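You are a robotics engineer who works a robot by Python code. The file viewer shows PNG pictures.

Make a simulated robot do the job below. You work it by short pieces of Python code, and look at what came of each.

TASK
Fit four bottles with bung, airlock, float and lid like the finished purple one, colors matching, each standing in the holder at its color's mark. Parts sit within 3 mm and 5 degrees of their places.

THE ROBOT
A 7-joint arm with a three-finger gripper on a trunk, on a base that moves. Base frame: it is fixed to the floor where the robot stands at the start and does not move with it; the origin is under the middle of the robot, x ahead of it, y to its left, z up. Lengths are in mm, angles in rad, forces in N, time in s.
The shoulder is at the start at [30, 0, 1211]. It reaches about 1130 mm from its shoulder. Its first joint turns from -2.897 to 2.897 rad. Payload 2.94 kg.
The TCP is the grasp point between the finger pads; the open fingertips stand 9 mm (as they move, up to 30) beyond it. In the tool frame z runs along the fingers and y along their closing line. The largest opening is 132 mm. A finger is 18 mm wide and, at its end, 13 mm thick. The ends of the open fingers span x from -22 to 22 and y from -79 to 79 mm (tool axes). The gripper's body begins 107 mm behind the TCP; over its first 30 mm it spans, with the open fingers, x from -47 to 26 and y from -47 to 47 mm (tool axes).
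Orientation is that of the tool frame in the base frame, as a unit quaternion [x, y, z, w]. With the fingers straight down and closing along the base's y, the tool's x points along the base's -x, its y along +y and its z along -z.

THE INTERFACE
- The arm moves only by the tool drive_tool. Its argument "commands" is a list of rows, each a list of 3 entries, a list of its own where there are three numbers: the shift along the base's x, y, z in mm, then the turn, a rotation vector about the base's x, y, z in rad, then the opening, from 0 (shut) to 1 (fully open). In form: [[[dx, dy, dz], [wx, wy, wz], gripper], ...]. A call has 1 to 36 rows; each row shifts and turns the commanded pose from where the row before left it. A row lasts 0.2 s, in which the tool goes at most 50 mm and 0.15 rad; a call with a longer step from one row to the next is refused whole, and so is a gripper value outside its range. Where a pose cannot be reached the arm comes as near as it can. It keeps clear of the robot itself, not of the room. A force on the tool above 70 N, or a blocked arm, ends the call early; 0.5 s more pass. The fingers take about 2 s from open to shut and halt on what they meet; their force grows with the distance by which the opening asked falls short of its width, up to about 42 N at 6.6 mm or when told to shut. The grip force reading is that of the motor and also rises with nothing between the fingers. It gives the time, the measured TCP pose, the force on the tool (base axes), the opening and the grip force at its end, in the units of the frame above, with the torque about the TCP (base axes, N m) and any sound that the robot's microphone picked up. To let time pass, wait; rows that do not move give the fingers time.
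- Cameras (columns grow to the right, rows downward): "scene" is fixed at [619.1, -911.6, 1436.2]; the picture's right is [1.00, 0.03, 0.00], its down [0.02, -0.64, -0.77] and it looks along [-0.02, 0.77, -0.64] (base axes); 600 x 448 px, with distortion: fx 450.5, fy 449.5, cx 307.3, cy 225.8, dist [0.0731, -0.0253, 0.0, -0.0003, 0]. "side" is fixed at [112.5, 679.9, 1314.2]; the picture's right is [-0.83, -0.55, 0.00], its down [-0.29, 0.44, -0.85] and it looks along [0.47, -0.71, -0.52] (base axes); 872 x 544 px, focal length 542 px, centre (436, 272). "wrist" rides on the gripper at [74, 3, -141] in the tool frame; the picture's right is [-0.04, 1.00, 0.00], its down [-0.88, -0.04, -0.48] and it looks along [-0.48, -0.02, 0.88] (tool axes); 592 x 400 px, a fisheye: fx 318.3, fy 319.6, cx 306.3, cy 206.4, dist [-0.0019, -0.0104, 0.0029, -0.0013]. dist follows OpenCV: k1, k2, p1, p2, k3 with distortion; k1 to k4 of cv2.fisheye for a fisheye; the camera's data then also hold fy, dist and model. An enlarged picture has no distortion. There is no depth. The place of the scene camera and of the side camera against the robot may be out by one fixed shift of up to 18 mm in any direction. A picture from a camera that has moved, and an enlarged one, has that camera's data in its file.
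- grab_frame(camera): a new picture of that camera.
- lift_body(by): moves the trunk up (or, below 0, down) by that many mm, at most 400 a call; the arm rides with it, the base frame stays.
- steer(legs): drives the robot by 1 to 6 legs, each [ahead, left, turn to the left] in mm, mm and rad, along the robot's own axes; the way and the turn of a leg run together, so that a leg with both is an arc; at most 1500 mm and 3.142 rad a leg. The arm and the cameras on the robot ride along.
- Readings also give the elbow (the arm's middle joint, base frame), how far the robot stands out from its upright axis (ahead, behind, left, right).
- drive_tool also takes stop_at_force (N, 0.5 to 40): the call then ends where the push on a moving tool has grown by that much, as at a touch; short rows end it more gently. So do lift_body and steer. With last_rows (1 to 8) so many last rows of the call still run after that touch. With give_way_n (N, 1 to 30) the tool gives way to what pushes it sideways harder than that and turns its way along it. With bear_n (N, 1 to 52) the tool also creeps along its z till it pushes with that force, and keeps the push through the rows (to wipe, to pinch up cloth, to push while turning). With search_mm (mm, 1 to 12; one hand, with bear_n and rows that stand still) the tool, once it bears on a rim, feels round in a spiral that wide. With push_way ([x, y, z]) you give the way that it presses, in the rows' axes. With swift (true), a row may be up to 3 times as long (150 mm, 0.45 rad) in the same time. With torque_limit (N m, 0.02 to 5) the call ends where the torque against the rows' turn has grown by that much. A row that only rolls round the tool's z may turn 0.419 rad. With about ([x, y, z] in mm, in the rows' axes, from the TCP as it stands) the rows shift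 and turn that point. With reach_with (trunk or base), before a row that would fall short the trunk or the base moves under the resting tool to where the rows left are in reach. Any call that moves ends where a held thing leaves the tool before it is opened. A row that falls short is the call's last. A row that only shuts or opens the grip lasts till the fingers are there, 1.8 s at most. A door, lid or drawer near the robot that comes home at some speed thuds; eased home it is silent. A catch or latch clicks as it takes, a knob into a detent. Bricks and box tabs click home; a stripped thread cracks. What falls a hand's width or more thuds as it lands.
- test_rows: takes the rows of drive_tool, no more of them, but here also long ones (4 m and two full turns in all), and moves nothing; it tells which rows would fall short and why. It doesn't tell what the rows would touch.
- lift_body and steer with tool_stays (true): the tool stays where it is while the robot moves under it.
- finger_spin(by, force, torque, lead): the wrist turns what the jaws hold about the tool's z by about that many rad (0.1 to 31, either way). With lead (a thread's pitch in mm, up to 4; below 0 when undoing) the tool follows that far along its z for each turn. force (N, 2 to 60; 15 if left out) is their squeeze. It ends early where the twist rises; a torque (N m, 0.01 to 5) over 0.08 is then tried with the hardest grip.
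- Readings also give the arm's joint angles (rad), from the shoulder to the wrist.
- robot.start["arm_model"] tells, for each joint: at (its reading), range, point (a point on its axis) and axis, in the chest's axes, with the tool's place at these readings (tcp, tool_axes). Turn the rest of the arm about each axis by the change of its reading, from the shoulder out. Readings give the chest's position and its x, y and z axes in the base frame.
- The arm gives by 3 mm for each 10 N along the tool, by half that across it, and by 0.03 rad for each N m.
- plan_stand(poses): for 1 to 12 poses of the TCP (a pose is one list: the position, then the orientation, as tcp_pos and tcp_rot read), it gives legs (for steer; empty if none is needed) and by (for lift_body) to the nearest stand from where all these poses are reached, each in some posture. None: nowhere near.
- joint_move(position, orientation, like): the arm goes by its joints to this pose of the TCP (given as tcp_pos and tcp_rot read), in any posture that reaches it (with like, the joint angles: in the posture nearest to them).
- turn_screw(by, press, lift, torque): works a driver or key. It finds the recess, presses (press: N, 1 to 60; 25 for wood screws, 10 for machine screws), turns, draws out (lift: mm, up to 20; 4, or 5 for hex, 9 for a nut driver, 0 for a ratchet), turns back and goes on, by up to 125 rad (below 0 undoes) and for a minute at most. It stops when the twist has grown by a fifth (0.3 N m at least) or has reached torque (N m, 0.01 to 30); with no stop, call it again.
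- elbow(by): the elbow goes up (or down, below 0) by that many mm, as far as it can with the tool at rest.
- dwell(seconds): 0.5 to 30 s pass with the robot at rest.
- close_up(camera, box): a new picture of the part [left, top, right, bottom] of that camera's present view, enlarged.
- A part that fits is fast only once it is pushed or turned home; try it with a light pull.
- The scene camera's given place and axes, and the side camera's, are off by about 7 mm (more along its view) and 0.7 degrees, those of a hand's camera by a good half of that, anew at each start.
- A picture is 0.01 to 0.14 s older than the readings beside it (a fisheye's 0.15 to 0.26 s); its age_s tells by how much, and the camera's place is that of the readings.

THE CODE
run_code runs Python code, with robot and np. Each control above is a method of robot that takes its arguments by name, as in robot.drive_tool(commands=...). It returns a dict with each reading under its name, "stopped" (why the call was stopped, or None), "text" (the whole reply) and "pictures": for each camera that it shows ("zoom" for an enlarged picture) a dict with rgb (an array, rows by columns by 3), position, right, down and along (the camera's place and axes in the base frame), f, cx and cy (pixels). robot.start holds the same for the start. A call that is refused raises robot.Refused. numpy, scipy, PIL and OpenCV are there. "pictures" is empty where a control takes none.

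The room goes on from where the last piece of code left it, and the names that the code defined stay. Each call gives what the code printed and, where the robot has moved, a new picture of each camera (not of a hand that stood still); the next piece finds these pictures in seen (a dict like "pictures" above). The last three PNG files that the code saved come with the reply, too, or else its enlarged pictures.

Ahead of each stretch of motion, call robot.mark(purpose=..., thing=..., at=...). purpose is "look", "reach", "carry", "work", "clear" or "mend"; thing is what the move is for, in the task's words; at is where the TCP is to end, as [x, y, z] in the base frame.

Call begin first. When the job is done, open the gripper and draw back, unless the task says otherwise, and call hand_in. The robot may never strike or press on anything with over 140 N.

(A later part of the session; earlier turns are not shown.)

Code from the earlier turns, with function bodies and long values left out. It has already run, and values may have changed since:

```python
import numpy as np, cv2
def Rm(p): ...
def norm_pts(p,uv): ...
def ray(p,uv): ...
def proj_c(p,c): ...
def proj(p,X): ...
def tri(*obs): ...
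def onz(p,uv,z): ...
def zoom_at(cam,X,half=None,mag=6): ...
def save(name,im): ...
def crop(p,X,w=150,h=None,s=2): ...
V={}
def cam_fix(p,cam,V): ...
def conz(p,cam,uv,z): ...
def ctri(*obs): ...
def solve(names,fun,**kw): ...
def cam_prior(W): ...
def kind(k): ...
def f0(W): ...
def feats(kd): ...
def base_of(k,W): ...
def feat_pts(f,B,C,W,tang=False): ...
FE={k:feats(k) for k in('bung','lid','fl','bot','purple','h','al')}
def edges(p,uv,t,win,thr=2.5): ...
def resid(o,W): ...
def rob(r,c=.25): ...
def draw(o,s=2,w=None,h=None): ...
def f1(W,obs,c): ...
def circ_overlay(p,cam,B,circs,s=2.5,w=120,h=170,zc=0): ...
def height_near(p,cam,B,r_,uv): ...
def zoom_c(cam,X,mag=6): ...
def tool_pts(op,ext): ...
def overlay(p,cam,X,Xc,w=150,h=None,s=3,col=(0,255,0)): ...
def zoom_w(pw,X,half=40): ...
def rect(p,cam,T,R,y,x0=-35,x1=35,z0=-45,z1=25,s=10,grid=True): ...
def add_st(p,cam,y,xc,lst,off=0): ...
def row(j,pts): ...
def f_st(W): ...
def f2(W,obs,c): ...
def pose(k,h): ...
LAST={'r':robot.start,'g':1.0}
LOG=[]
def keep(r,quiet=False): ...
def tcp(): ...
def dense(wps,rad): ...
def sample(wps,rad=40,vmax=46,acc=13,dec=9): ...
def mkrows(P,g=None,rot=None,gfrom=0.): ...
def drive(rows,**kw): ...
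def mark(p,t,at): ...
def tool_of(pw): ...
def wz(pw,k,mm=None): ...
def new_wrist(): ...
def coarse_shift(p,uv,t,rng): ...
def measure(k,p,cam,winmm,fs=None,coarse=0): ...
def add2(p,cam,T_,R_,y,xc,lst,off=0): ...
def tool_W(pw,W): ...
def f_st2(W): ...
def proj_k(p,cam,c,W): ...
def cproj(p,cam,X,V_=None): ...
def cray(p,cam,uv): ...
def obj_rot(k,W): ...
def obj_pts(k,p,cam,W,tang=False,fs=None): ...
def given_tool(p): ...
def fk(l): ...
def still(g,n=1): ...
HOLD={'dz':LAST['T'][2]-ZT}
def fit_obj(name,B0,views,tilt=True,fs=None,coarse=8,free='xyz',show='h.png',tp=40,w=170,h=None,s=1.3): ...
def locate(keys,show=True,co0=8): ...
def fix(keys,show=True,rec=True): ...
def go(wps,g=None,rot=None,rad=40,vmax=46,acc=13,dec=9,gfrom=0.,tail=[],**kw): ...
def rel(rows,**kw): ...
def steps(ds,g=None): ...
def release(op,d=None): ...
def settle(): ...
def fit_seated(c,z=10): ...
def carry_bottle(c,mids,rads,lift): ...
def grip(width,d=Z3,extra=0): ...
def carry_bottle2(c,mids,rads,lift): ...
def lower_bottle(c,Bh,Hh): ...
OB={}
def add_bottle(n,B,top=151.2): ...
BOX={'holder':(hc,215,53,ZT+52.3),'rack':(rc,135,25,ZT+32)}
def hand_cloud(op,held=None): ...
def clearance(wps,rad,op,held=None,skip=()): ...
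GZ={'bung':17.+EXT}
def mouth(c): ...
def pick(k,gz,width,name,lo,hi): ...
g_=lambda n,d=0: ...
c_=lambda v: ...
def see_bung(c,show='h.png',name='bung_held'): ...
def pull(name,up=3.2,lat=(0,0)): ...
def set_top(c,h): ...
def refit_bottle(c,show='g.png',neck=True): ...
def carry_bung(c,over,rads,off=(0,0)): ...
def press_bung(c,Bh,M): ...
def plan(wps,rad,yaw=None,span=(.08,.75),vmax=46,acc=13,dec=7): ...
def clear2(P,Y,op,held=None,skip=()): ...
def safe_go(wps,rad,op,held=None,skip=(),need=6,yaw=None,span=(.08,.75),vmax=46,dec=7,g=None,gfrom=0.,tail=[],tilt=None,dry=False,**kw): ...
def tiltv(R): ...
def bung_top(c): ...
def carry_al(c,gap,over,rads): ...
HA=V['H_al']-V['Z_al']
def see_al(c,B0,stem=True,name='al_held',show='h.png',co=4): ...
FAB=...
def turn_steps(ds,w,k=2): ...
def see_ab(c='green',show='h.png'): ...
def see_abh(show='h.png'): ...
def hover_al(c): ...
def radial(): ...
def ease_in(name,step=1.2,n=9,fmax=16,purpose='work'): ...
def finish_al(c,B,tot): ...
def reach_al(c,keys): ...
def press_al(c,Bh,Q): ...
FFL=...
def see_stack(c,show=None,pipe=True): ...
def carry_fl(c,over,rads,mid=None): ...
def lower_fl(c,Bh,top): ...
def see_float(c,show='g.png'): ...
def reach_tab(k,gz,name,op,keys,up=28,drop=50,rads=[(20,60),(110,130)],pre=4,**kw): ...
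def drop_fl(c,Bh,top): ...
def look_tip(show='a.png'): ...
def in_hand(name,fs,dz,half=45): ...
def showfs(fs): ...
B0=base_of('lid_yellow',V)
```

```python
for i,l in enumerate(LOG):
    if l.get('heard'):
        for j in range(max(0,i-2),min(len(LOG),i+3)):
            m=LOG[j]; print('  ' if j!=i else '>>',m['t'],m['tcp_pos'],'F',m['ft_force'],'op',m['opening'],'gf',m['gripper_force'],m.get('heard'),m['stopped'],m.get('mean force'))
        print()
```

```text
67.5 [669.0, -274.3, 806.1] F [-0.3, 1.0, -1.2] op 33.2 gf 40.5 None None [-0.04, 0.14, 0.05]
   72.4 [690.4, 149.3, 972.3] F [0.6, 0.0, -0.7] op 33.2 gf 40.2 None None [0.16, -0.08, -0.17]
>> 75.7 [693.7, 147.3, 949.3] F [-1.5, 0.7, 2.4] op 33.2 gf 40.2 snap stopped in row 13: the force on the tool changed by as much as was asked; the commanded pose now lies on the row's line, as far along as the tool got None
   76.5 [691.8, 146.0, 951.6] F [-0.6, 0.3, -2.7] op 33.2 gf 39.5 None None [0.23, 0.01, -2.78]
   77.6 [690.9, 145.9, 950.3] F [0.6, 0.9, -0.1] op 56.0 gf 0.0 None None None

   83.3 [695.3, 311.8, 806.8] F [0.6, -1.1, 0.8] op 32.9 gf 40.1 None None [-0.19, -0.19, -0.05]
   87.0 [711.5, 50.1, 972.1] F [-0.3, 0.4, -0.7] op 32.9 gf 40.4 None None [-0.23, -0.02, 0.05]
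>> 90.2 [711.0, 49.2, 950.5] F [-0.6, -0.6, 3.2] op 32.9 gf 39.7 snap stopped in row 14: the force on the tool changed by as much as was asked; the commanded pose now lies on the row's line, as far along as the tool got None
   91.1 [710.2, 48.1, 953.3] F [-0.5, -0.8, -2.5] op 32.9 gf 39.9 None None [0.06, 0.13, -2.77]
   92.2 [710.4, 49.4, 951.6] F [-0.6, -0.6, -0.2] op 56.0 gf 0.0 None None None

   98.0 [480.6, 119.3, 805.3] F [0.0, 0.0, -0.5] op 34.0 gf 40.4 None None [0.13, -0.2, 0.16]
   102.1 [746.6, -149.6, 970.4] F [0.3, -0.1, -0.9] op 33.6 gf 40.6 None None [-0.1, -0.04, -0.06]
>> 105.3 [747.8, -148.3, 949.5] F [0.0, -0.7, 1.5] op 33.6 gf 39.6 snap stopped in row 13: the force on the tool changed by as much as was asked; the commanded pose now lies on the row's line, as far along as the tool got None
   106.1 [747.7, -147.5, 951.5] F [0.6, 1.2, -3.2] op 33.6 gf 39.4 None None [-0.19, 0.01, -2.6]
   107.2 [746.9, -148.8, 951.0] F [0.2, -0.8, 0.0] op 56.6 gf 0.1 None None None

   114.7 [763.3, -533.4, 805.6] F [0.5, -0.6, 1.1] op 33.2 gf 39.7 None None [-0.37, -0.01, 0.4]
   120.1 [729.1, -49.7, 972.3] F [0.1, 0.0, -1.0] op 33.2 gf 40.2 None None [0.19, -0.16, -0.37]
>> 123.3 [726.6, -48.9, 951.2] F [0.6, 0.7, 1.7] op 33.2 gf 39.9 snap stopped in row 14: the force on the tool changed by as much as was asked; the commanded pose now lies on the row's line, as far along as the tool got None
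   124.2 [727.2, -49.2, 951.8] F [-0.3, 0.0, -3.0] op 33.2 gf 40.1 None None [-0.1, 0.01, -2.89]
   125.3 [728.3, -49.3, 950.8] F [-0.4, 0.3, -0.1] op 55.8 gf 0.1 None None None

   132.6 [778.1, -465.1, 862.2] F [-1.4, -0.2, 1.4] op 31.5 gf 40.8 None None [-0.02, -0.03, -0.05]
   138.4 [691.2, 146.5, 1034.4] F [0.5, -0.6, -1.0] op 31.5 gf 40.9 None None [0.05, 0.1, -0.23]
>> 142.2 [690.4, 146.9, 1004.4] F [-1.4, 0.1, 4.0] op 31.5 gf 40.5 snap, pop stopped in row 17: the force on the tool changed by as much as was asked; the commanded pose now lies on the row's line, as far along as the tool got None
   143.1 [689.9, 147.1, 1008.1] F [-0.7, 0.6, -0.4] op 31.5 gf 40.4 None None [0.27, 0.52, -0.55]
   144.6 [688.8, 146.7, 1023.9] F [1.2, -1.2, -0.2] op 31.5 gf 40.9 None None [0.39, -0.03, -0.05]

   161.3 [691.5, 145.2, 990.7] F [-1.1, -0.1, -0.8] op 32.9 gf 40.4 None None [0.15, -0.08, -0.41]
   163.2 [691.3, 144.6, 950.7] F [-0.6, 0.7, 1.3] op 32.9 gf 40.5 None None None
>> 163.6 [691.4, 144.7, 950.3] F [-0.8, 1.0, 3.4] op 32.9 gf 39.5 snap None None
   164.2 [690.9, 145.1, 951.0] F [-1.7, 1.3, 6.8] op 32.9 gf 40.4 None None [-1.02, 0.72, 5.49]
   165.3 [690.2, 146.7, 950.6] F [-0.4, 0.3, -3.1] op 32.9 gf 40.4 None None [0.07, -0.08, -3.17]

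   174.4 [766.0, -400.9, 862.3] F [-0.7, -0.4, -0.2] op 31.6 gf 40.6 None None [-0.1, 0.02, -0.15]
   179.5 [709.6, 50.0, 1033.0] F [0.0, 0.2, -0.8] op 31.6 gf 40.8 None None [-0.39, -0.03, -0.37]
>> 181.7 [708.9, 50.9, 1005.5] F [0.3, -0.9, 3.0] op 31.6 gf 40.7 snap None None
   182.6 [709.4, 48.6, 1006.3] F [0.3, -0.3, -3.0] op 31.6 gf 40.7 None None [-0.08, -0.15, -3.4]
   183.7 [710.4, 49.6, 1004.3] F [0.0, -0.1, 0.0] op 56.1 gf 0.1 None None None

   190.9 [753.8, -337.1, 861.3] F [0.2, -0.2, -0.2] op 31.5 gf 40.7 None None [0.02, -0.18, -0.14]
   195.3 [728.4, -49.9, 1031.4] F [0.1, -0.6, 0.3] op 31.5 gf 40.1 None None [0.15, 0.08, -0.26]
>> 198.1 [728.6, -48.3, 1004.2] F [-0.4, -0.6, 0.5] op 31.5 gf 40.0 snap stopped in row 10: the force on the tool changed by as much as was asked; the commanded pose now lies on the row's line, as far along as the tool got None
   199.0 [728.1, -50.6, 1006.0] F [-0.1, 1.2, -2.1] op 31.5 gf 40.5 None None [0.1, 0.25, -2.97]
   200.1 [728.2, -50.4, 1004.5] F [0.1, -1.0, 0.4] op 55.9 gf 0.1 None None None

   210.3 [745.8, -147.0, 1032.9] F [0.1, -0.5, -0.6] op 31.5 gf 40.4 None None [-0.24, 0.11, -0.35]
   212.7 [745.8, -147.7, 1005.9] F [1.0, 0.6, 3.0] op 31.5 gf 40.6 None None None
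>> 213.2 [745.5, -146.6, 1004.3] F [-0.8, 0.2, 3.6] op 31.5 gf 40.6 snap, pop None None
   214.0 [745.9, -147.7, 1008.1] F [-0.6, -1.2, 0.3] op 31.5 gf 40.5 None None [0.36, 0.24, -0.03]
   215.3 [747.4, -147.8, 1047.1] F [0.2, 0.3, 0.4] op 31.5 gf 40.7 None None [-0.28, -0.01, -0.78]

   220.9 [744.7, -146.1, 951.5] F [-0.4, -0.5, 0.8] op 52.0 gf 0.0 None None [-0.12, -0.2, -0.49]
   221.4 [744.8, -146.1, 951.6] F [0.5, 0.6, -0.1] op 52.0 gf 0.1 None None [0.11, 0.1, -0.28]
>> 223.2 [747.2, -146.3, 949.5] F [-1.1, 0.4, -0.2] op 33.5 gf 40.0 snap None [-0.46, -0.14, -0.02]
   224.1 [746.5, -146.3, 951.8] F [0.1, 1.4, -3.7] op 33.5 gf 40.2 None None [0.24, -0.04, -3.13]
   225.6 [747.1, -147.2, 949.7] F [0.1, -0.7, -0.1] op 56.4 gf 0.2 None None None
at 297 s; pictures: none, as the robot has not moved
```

```python
FLID=[('arc',lambda W:W['R_lid']-1,g_('H_lid'),135,225,10),
      ('arc',g_('R_lid'),c_(0.),-75,75,24),
      ('side',g_('R_lid'),(c_(2.),c_(11.)),0,0,5)]
def see_lid(top,B0=None,show='h.png',name='lid_held',coarse=4,tp=15):
    if B0 is None: B0=LAST['T']-[0,0,HOLD['dz']]
    vs=[(zoom_c(cm,B0+[0,0,5]),cm) for cm in('scene','side')]
    B,ob=fit_obj(name,B0,vs,fs=FLID,w=110,h=110,s=2.5,coarse=coarse,tp=tp,show=show)
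    print('lid - rim',np.round(B-top,2)); return B
def carry_lid(c,over,rads,top):
    goal=top+[0,0,5+HOLD['dz']]
    held=[(19.75,-HOLD['dz']),(10,-HOLD['dz']),(1,-HOLD['dz'])]
    mark('carry',c+' lid',goal); zt_=goal[2]+over
    r=safe_go([np.r_[LAST['T'][:2],zt_],np.r_[goal[:2],zt_],goal],rads,39,held,need=4.4,tail=still(LAST['g'],3))
    top=see_stack(c,show='g.png',pipe=False)
    return see_lid(top),top
def rim(c):
    k='al_s'+c; return base_of(k,V)+obj_rot(k,V)@np.array([0,0,HA])
print(rim('yellow'))
Bh,top=carry_lid('yellow',24,[(170,170),(60,21)],rim('yellow'))
```

```text
[ 749.  -144.4  999. ]
rows 21 clearance [('Byellow', 5.1), ('Bblue', 29.0), ('Bred', 30.4), ('Bgreen', 35.1)]
t 301.6 tcp [747.6, -146.9, 1038.3] [0.637, 0.771, 0.001, -0.002] F [0.6, -0.6, -0.7] M [-0.01, 0.04, 0.04] op 38.7 gf 17.9 stopped None [('mean force', [-0.01, 0.08, -0.02]), ("joints allow a turn about the tool's z of", [1.571, -4.189])]
al_syellow [749.02, -144.57, 934.32] tilt mrad [np.float64(-0.6), np.float64(-3.0)] sd [0.03, 0.05, 0.03, 2.11, 1.29] [('scene', 70, 70, 0.09), ('side', 70, 70, 0.08)]
lid_held [749.52, -143.97, 1005.04] tilt mrad [np.float64(7.9), np.float64(0.6)] sd [0.05, 0.06, 0.02, 1.8, 2.36] [('scene', 38, 44, 0.04), ('side', 39, 44, 0.03)]
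lid - rim [0.7 0.6 6. ]
at 302 s; pictures: scene, wrist, side, g.png, h.png
```

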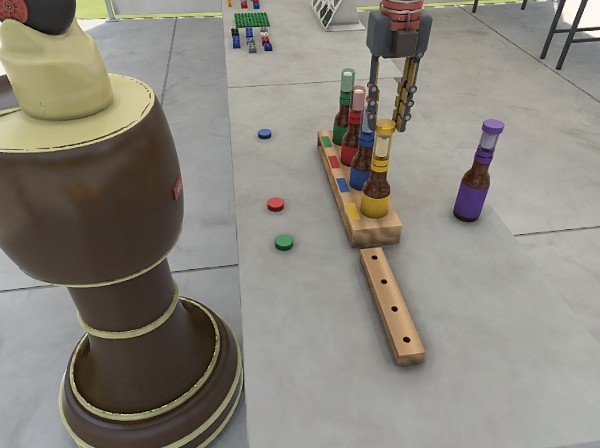

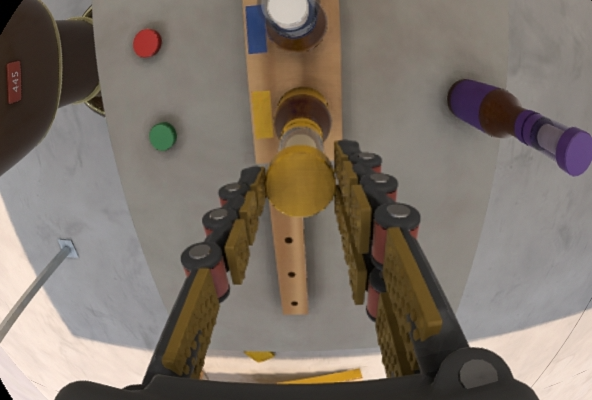

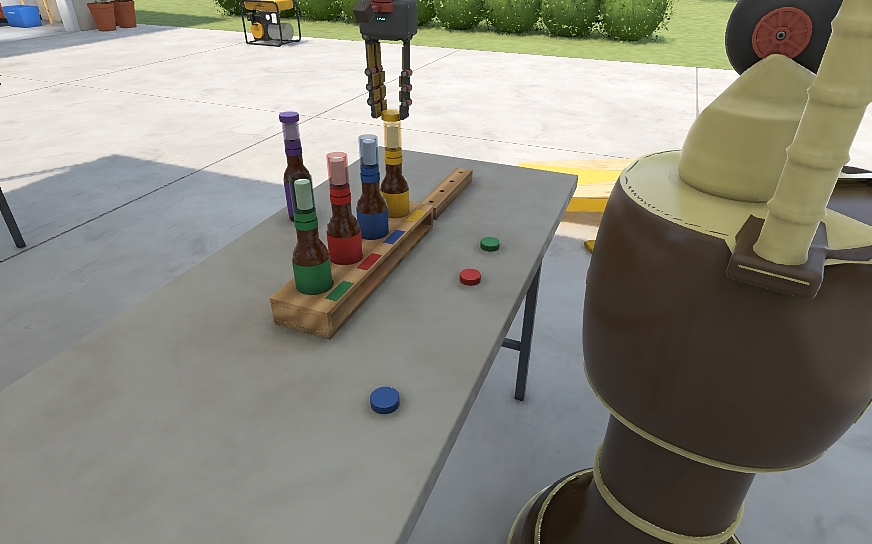

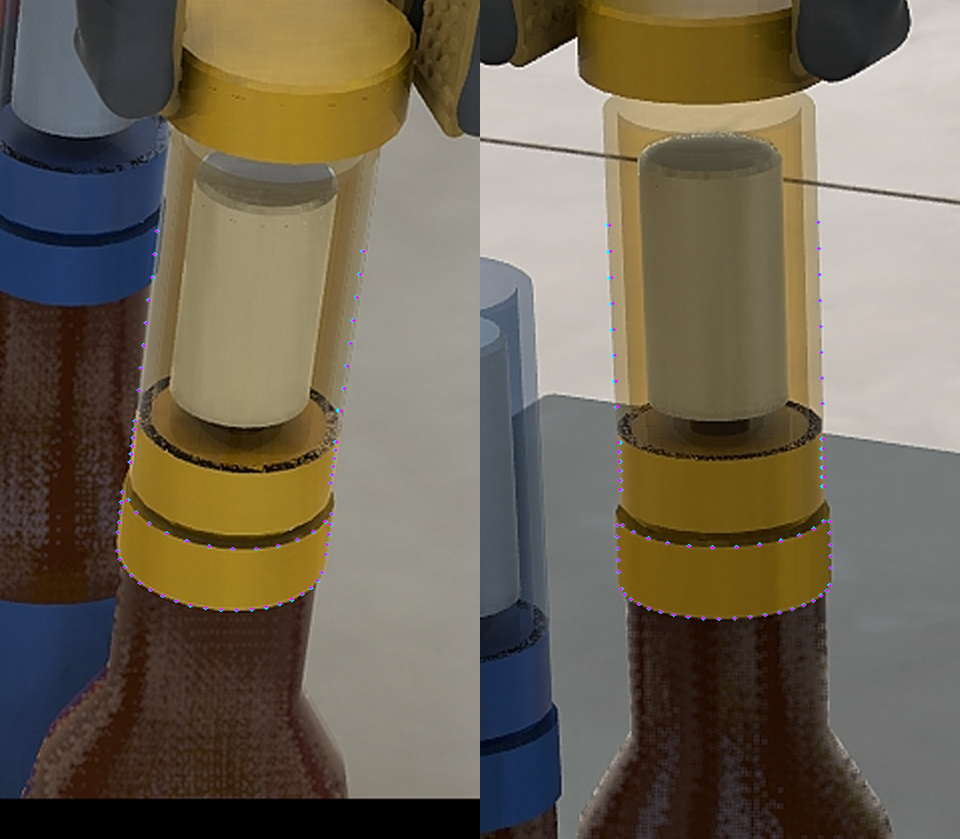

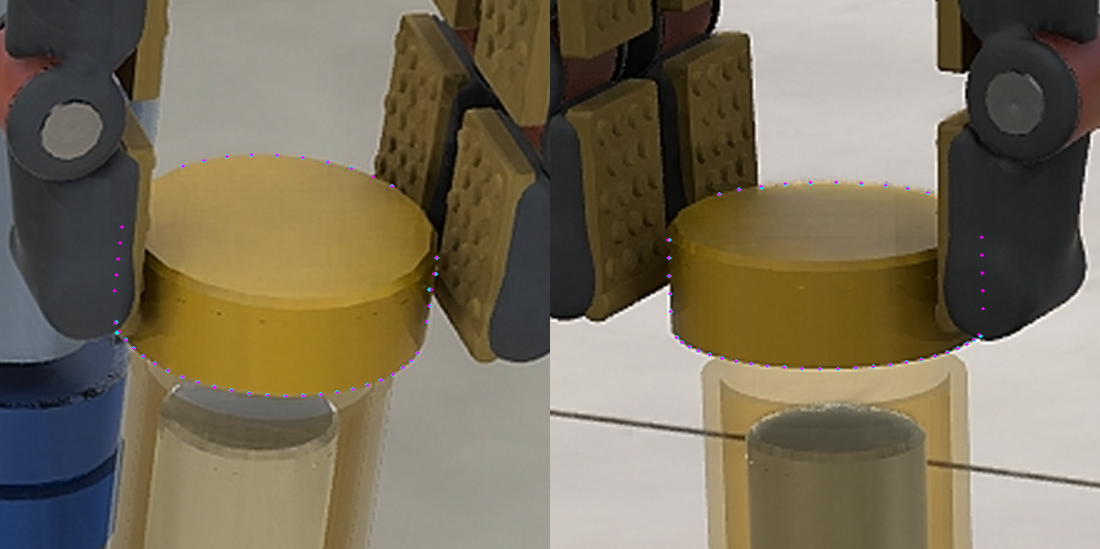

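```python
def lid_on(c,Bh,top,depth=5.5,fmax=3):
    e=top-Bh; D=(-e[2]+depth)/1.007
    LAST['T']=Bh+[0,0,HOLD['dz']]
    mark('carry',c+' lid',LAST['T']+[e[0],e[1],-D])
    n=int(np.ceil((D-3)/1.5))
    r=rel(steps([[e[0]*.7,e[1]*.7,-1.3],[e[0]*.3,e[1]*.3,-1.7]]+[[0,0,-(D-3)/n]]*n)+still(LAST['g'],1),stop_at_force=fmax)
    B=see_lid(top,B0=top-[0,0,depth] if not r['stopped'] else None,coarse=5)
    return r,B
r,B=lid_on('yellow',Bh,top)
```

```text
t 303.6 tcp [745.6, -146.9, 1026.1] [0.637, 0.77, 0.0, -0.002] F [0.0, 1.0, 0.3] M [-0.03, -0.03, 0.0] op 38.7 gf 18.1 stopped None [("joints allow a turn about the tool's z of", [1.571, -4.189])]
lid_held [748.17, -144.47, 993.27] tilt mrad [np.float64(8.3), np.float64(0.5)] sd [0.05, 0.05, 0.02, 1.79, 2.34] [('scene', 39, 44, 0.04), ('side', 39, 44, 0.03)]
lid - rim [-0.7  0.1 -5.8]
at 304 s; pictures: scene, wrist, side, h.png
```

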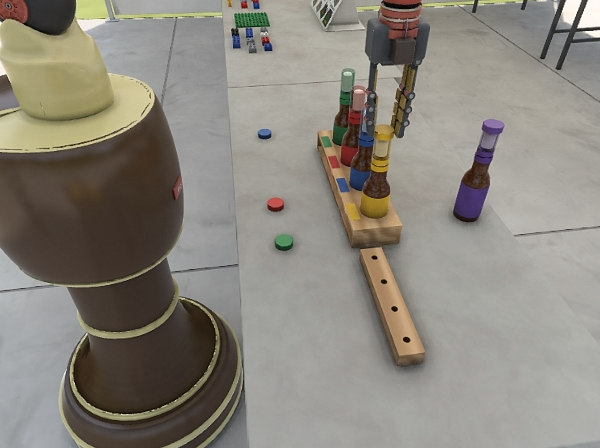

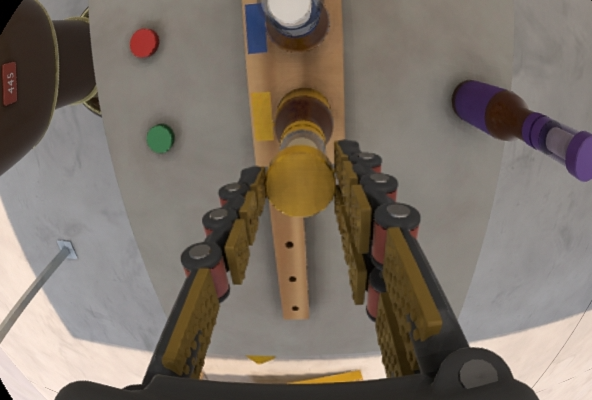

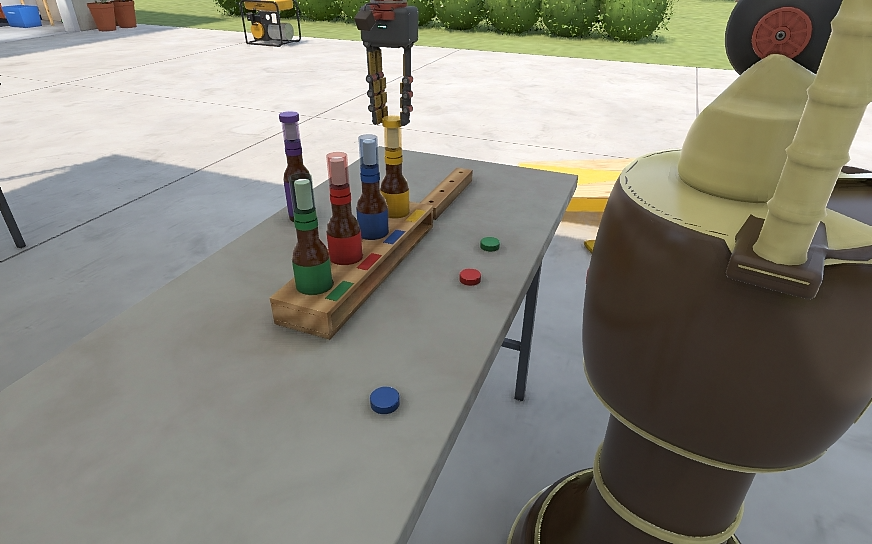

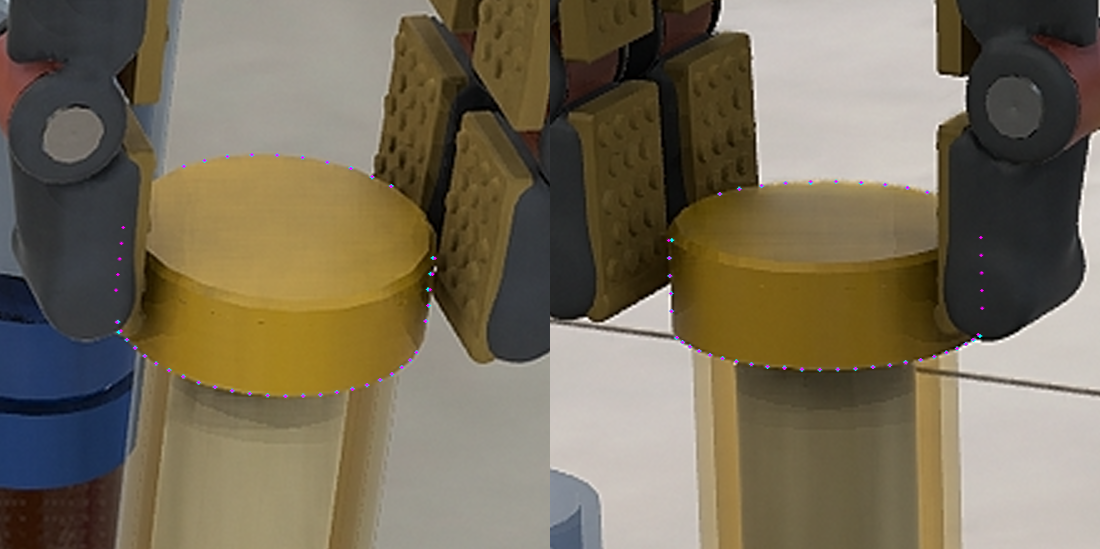

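```python
LAST['T']=B+[0,0,HOLD['dz']]
mark('work','yellow lid',LAST['T']+[0,0,-6.5])
r=rel(steps([[0.3,0,-1.2],[0.2,0,-1.2],[0,0,-1.4],[0,0,-1.4],[0,0,-1.3]],38.4/132)+still(38.4/132,2),stop_at_force=6)
B=see_lid(top,B0=top-[0,0,10])
```

```text
t 305.2 tcp [748.1, -146.1, 1021.0] [0.637, 0.771, 0.001, -0.001] F [-0.2, 0.3, 2.1] M [-0.01, 0.02, -0.01] op 39.0 gf 2.1 stopped None [('mean force', [-0.49, -0.17, 1.37]), ("joints allow a turn about the tool's z of", [1.571, -4.189])]
lid_held [749.72, -144.87, 990.21] tilt mrad [np.float64(1.8), np.float64(-0.4)] sd [0.05, 0.06, 0.02, 1.81, 2.49] [('scene', 43, 44, 0.04), ('side', 35, 44, 0.03)]
lid - rim [ 0.9 -0.3 -8.8]
at 305 s; pictures: scene, wrist, side, h.png
```

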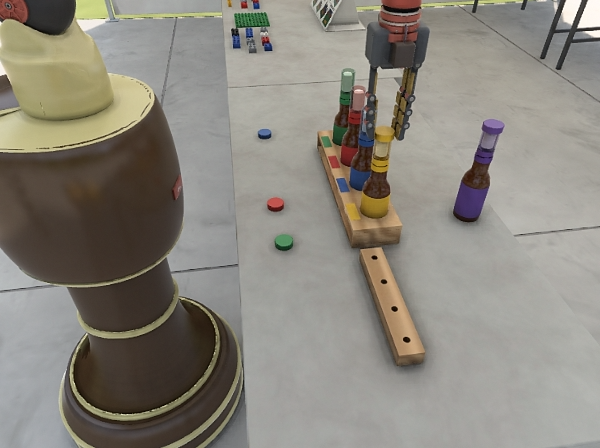

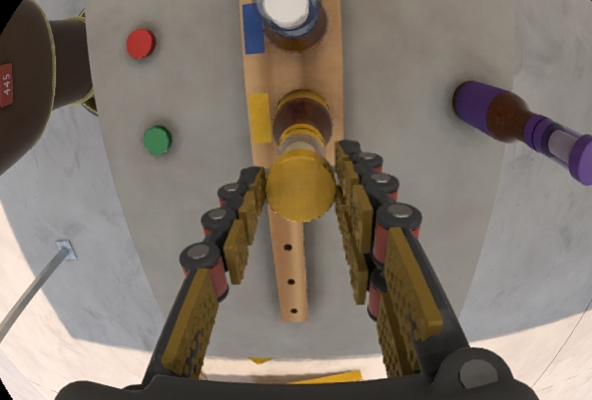

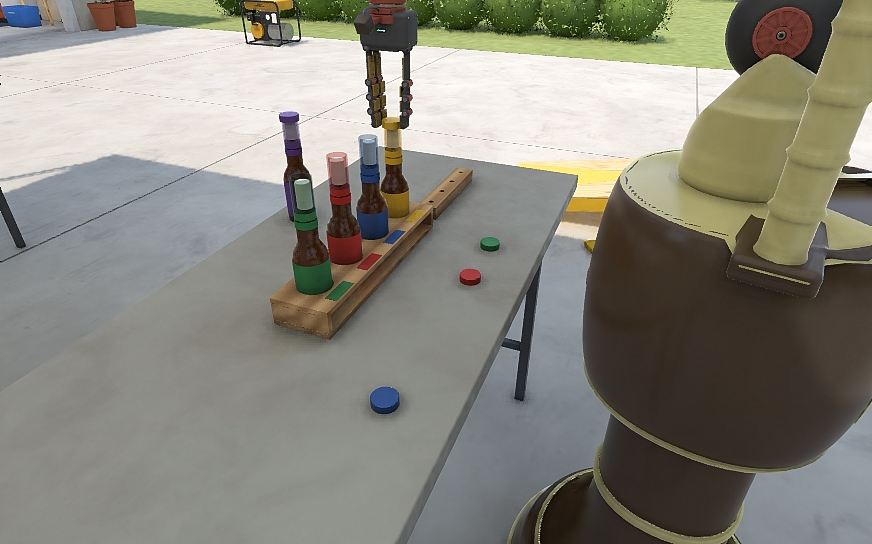

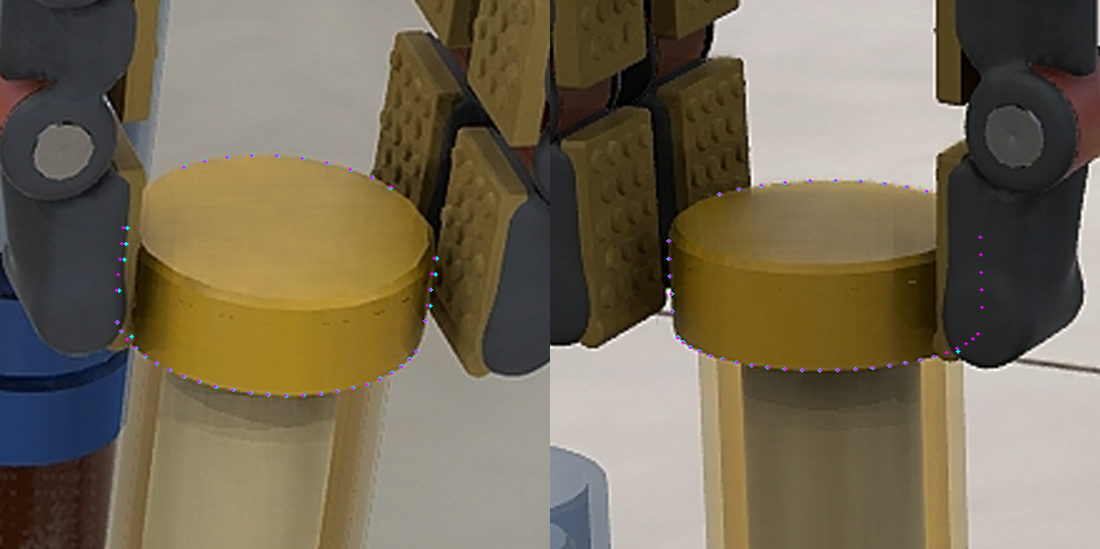

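```python
top=see_stack('yellow',show='g.png',pipe=False); print(np.round(top,2),np.round(B-top,2))
# the sample, with the same features
Bp=base_of('purple',V) if 'purple.x' in V else None; print(Bp)
B0=Bp+[0,0,175.4-10.1]
vs=[(zoom_c(cm,B0+[0,0,25]),cm) for cm in('scene','side')]
fs=[FAB[0]]+FAB[3:]+[('side',g_('R_al'),(c_(16),c_(46)),0,0,8)]
Ba,ob=fit_obj('al_purple',B0,vs,fs=fs,w=120,h=210,s=2.,coarse=3,tp=2,show='p.png')
tp_=Ba+obj_rot('al_purple',V)@np.array([0,0,HA])
Bl=see_lid(tp_,B0=tp_-[0,0,10],name='lid_purple',tp=3,show='q.png')
```

```text
al_syellow [749.08, -144.63, 934.33] tilt mrad [np.float64(-0.6), np.float64(-3.1)] sd [0.03, 0.05, 0.03, 2.15, 1.38] [('scene', 69, 70, 0.1), ('side', 70, 70, 0.09)]
[ 748.9 -144.6  999. ] [ 0.8 -0.3 -8.8]
[970.  -89.4 758.9]
al_purple [969.99, -89.46, 924.2] tilt mrad [np.float64(-0.2), np.float64(1.1)] sd [0.02, 0.03, 0.03, 1.32, 1.03] [('scene', 69, 70, 0.06), ('side', 70, 70, 0.08)]
lid_purple [970.0, -89.38, 979.15] tilt mrad [np.float64(1.4), np.float64(-0.1)] sd [0.04, 0.04, 0.02, 1.5, 1.62] [('scene', 44, 44, 0.03), ('side', 44, 44, 0.03)]
lid - rim [-0.1  0.1 -9.8]
at 305 s; pictures: g.png, p.png, q.png
```

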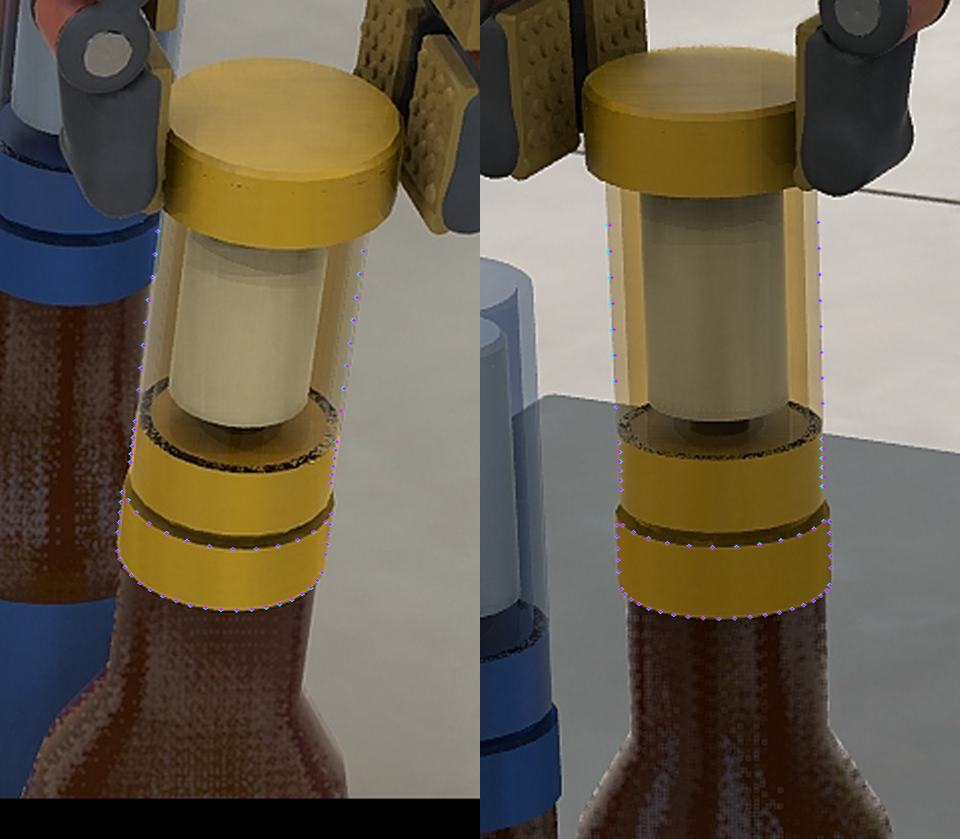

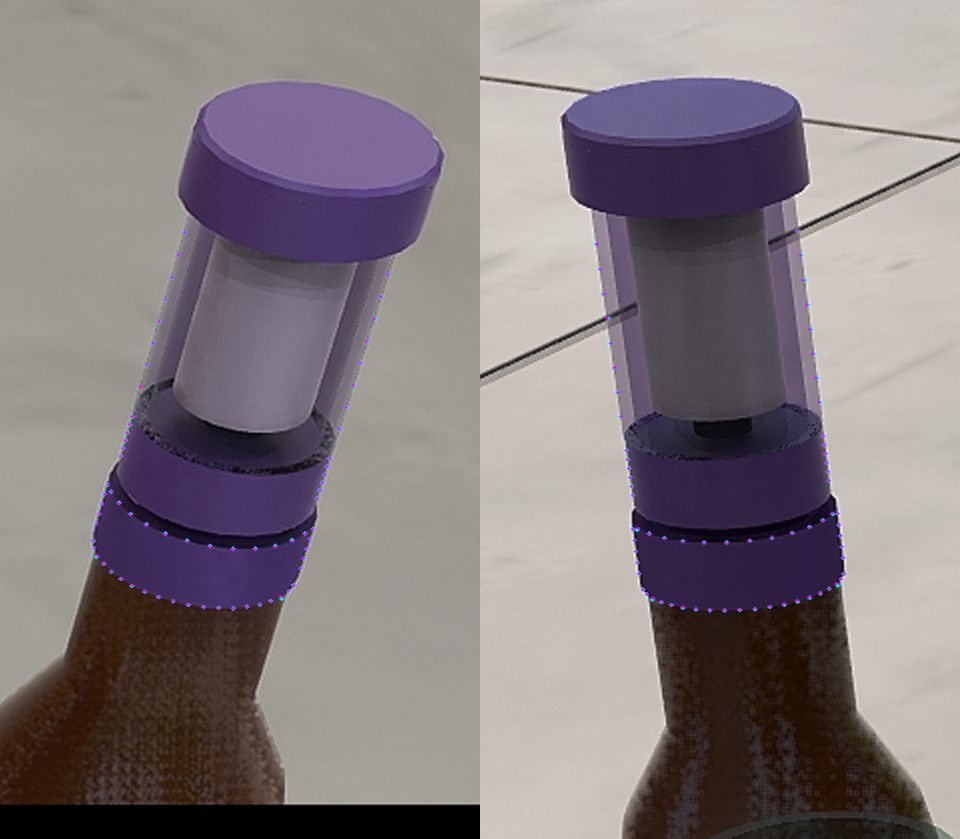

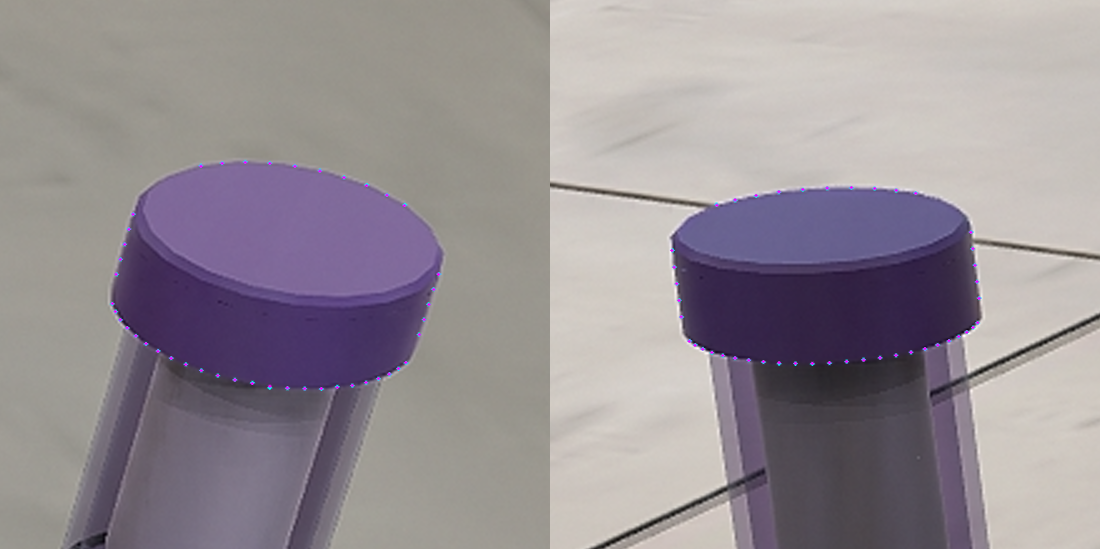

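```python
mark('work','yellow lid',LAST['T']+[-0.8,0.3,-2.6])
g=36.9/132
r=rel(steps([[-0.7,0.3,0]],g)+still(g,3))
print(r.get('heard'))
if not r.get('heard'):
    assert r['gripper_force']>5
    r=rel(steps([[-0.15,0,-1.3],[-0.15,0,-1.3]])+still(g,2))
    print(r.get('heard'))
B=see_lid(top,B0=top-[0,0,10])
```

```text
t 306.6 tcp [747.7, -145.9, 1019.1] [0.637, 0.771, 0.0, -0.002] F [-0.2, 0.6, 1.1] M [0.03, -0.01, 0.0] op 39.0 gf 10.2 stopped None [('mean force', [0.05, 0.7, 2.01]), ("joints allow a turn about the tool's z of", [1.571, -4.189])]
None
t 307.5 tcp [746.6, -145.3, 1018.5] [0.637, 0.771, 0.001, 0.0] F [0.2, 1.8, 4.5] M [0.01, -0.02, -0.02] op 39.0 gf 10.5 stopped None [('mean force', [0.52, 0.66, 4.54]), ("joints allow a turn about the tool's z of", [1.571, -4.189]), ('heard', 'snap')]
snap
lid_held [748.9, -144.93, 989.21] tilt mrad [np.float64(4.3), np.float64(-1.3)] sd [0.05, 0.06, 0.02, 1.83, 2.54] [('scene', 41, 44, 0.04), ('side', 34, 44, 0.03)]
lid - rim [ 0.  -0.3 -9.8]
at 308 s; pictures: scene, wrist, side, h.png
```

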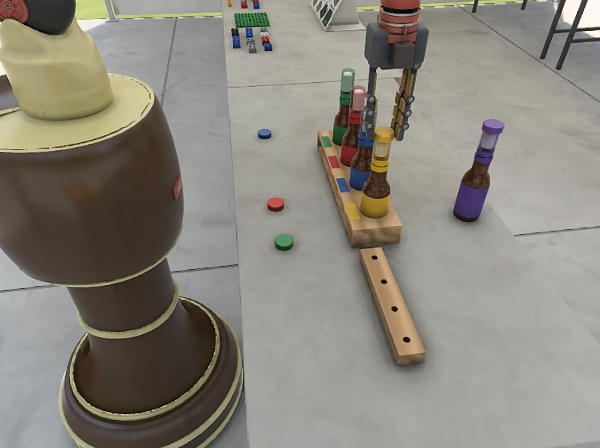

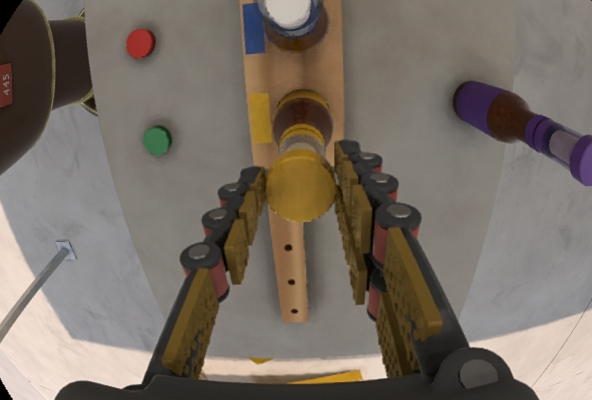

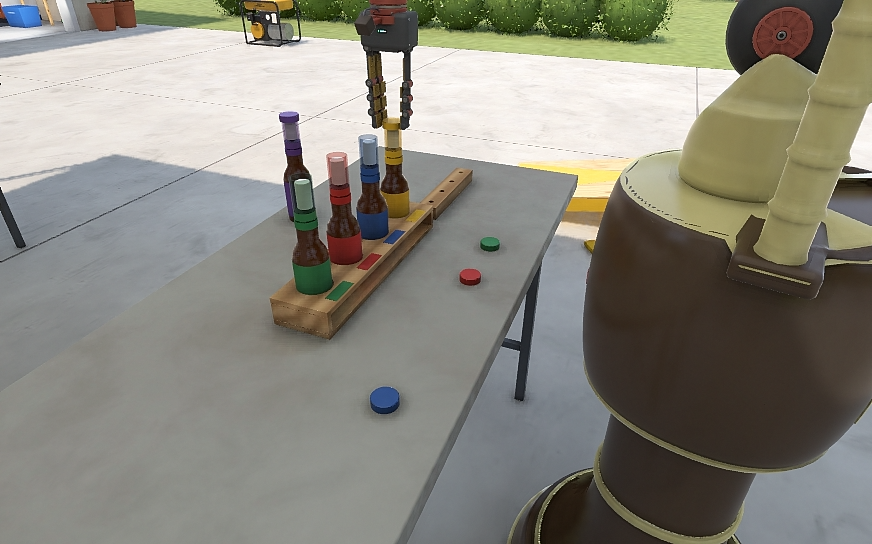

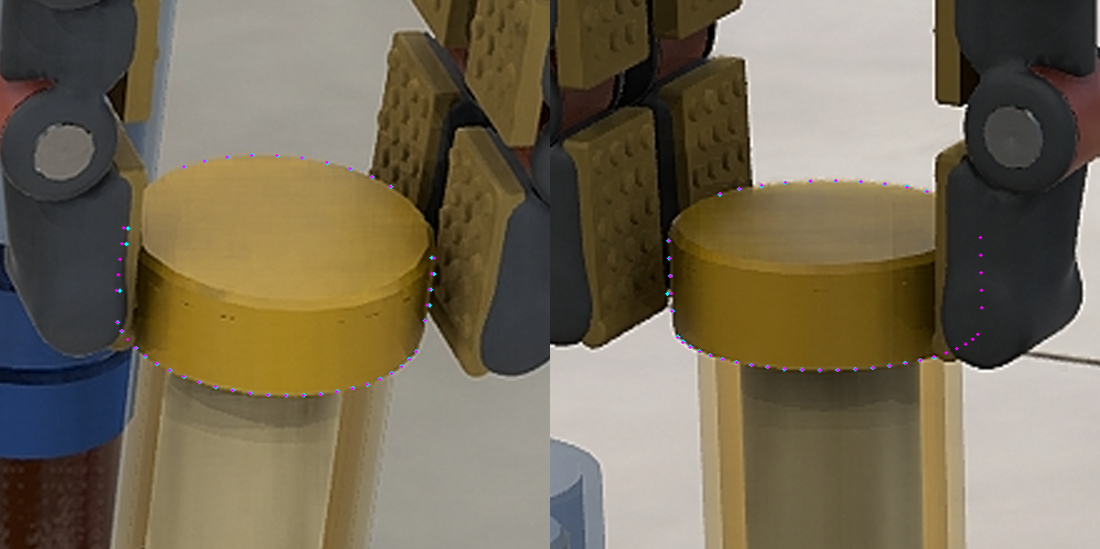

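```python
f=pull('yellow lid',4.2); print(f,LAST['r'].get('heard'))
top2=see_stack('yellow',show='g.png',pipe=False); B=see_lid(top2,B0=top2-[0,0,10])
```

```text
t 308.4 tcp [745.2, -145.8, 1020.1] [0.638, 0.77, -0.001, -0.001] F [0.3, 0.2, -2.7] M [-0.01, 0.03, 0.02] op 39.0 gf 10.0 stopped None [('mean force', [0.26, -0.15, -2.69]), ("joints allow a turn about the tool's z of", [1.571, -4.189])]
-2.69 None
al_syellow [747.7, -144.68, 935.29] tilt mrad [np.float64(0.7), np.float64(-0.5)] sd [0.03, 0.05, 0.03, 2.14, 1.24] [('scene', 70, 70, 0.07), ('side', 70, 70, 0.09)]
lid_held [748.03, -144.63, 990.19] tilt mrad [np.float64(2.5), np.float64(1.7)] sd [0.05, 0.06, 0.02, 1.8, 2.5] [('scene', 40, 44, 0.04), ('side', 34, 44, 0.04)]
lid - rim [ 0.4  0.1 -9.8]
at 308 s; pictures: scene, wrist, side, g.png, h.png
```

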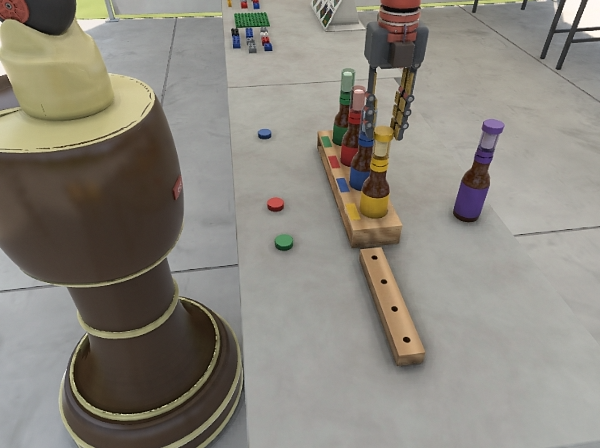

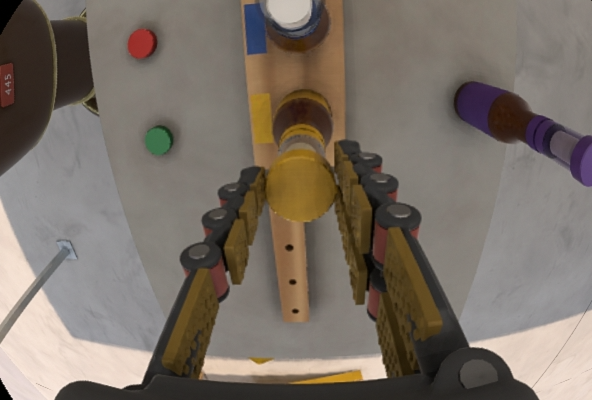

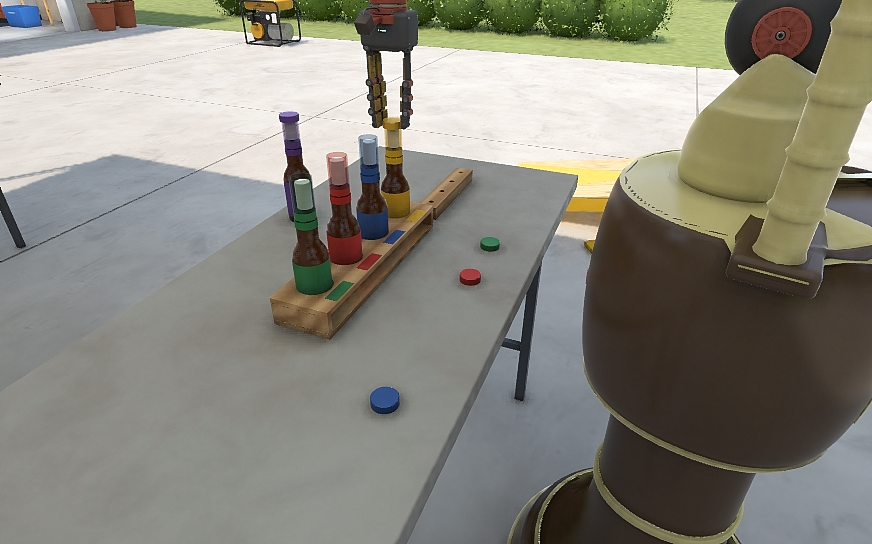

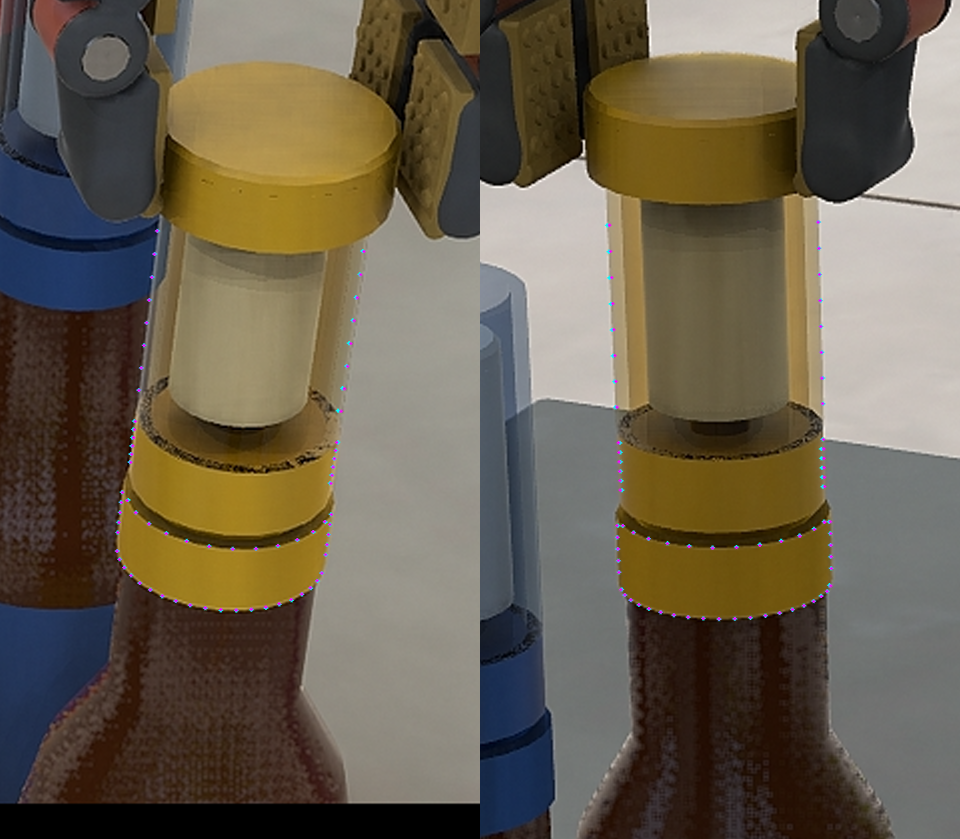

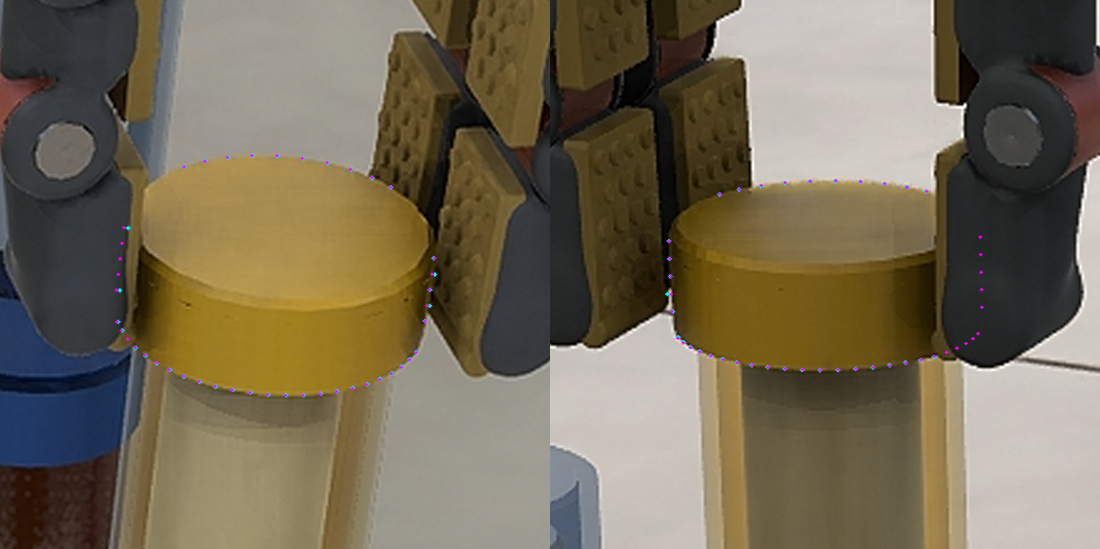

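```python
def let_go(c,d):
    mark('clear',c+' lid',LAST['T']+d+np.array([0,0,30]))
    r=rel(steps([d])+still(60/132,1)); set_top(c,233.5); return r
let_go('yellow',np.array([0.5,0.1,-2.3]))
print(LAST['T'])
reach_tab('lid_green',GZ['lid'],'green lid',60,['lid_green','lid_red'],need=2,up=38,drop=20,rads=[(18,45),(100,130)],pre=5)
```

```text
t 309.5 tcp [746.4, -147.1, 1019.7] [0.637, 0.771, 0.002, -0.004] F [-0.5, -0.1, 0.4] M [0.0, 0.03, 0.05] op 59.5 gf 0.0 stopped None [("joints allow a turn about the tool's z of", [1.571, -4.189])]
[ 748.2 -144.1 1015.8]
rows 15 clearance [('Byellow', 8.8), ('lid_green', 10.3), ('Bblue', 66.4), ('holder', 86.2)]
t 313.4 tcp [557.3, -209.3, 799.8] [0.637, 0.771, 0.003, -0.001] F [-0.2, -0.1, 0.3] M [0.02, 0.03, 0.0] op 59.5 gf 0.1 stopped None [("joints allow a turn about the tool's z of", [1.92, -4.014])]
hand [557.6, -207.39, 792.96] tilt [ 7.8 -2.4  1.5] | true-read [0.5, 1.81, -6.94] sd [0.65, 0.56, 0.39] [('lid_green', 46, 0.09)]
   true - expected [1.31, -0.1, -0.75]
[-1.3  0.1  0.8]
at 314 s; pictures: scene, wrist, side, w.png
```

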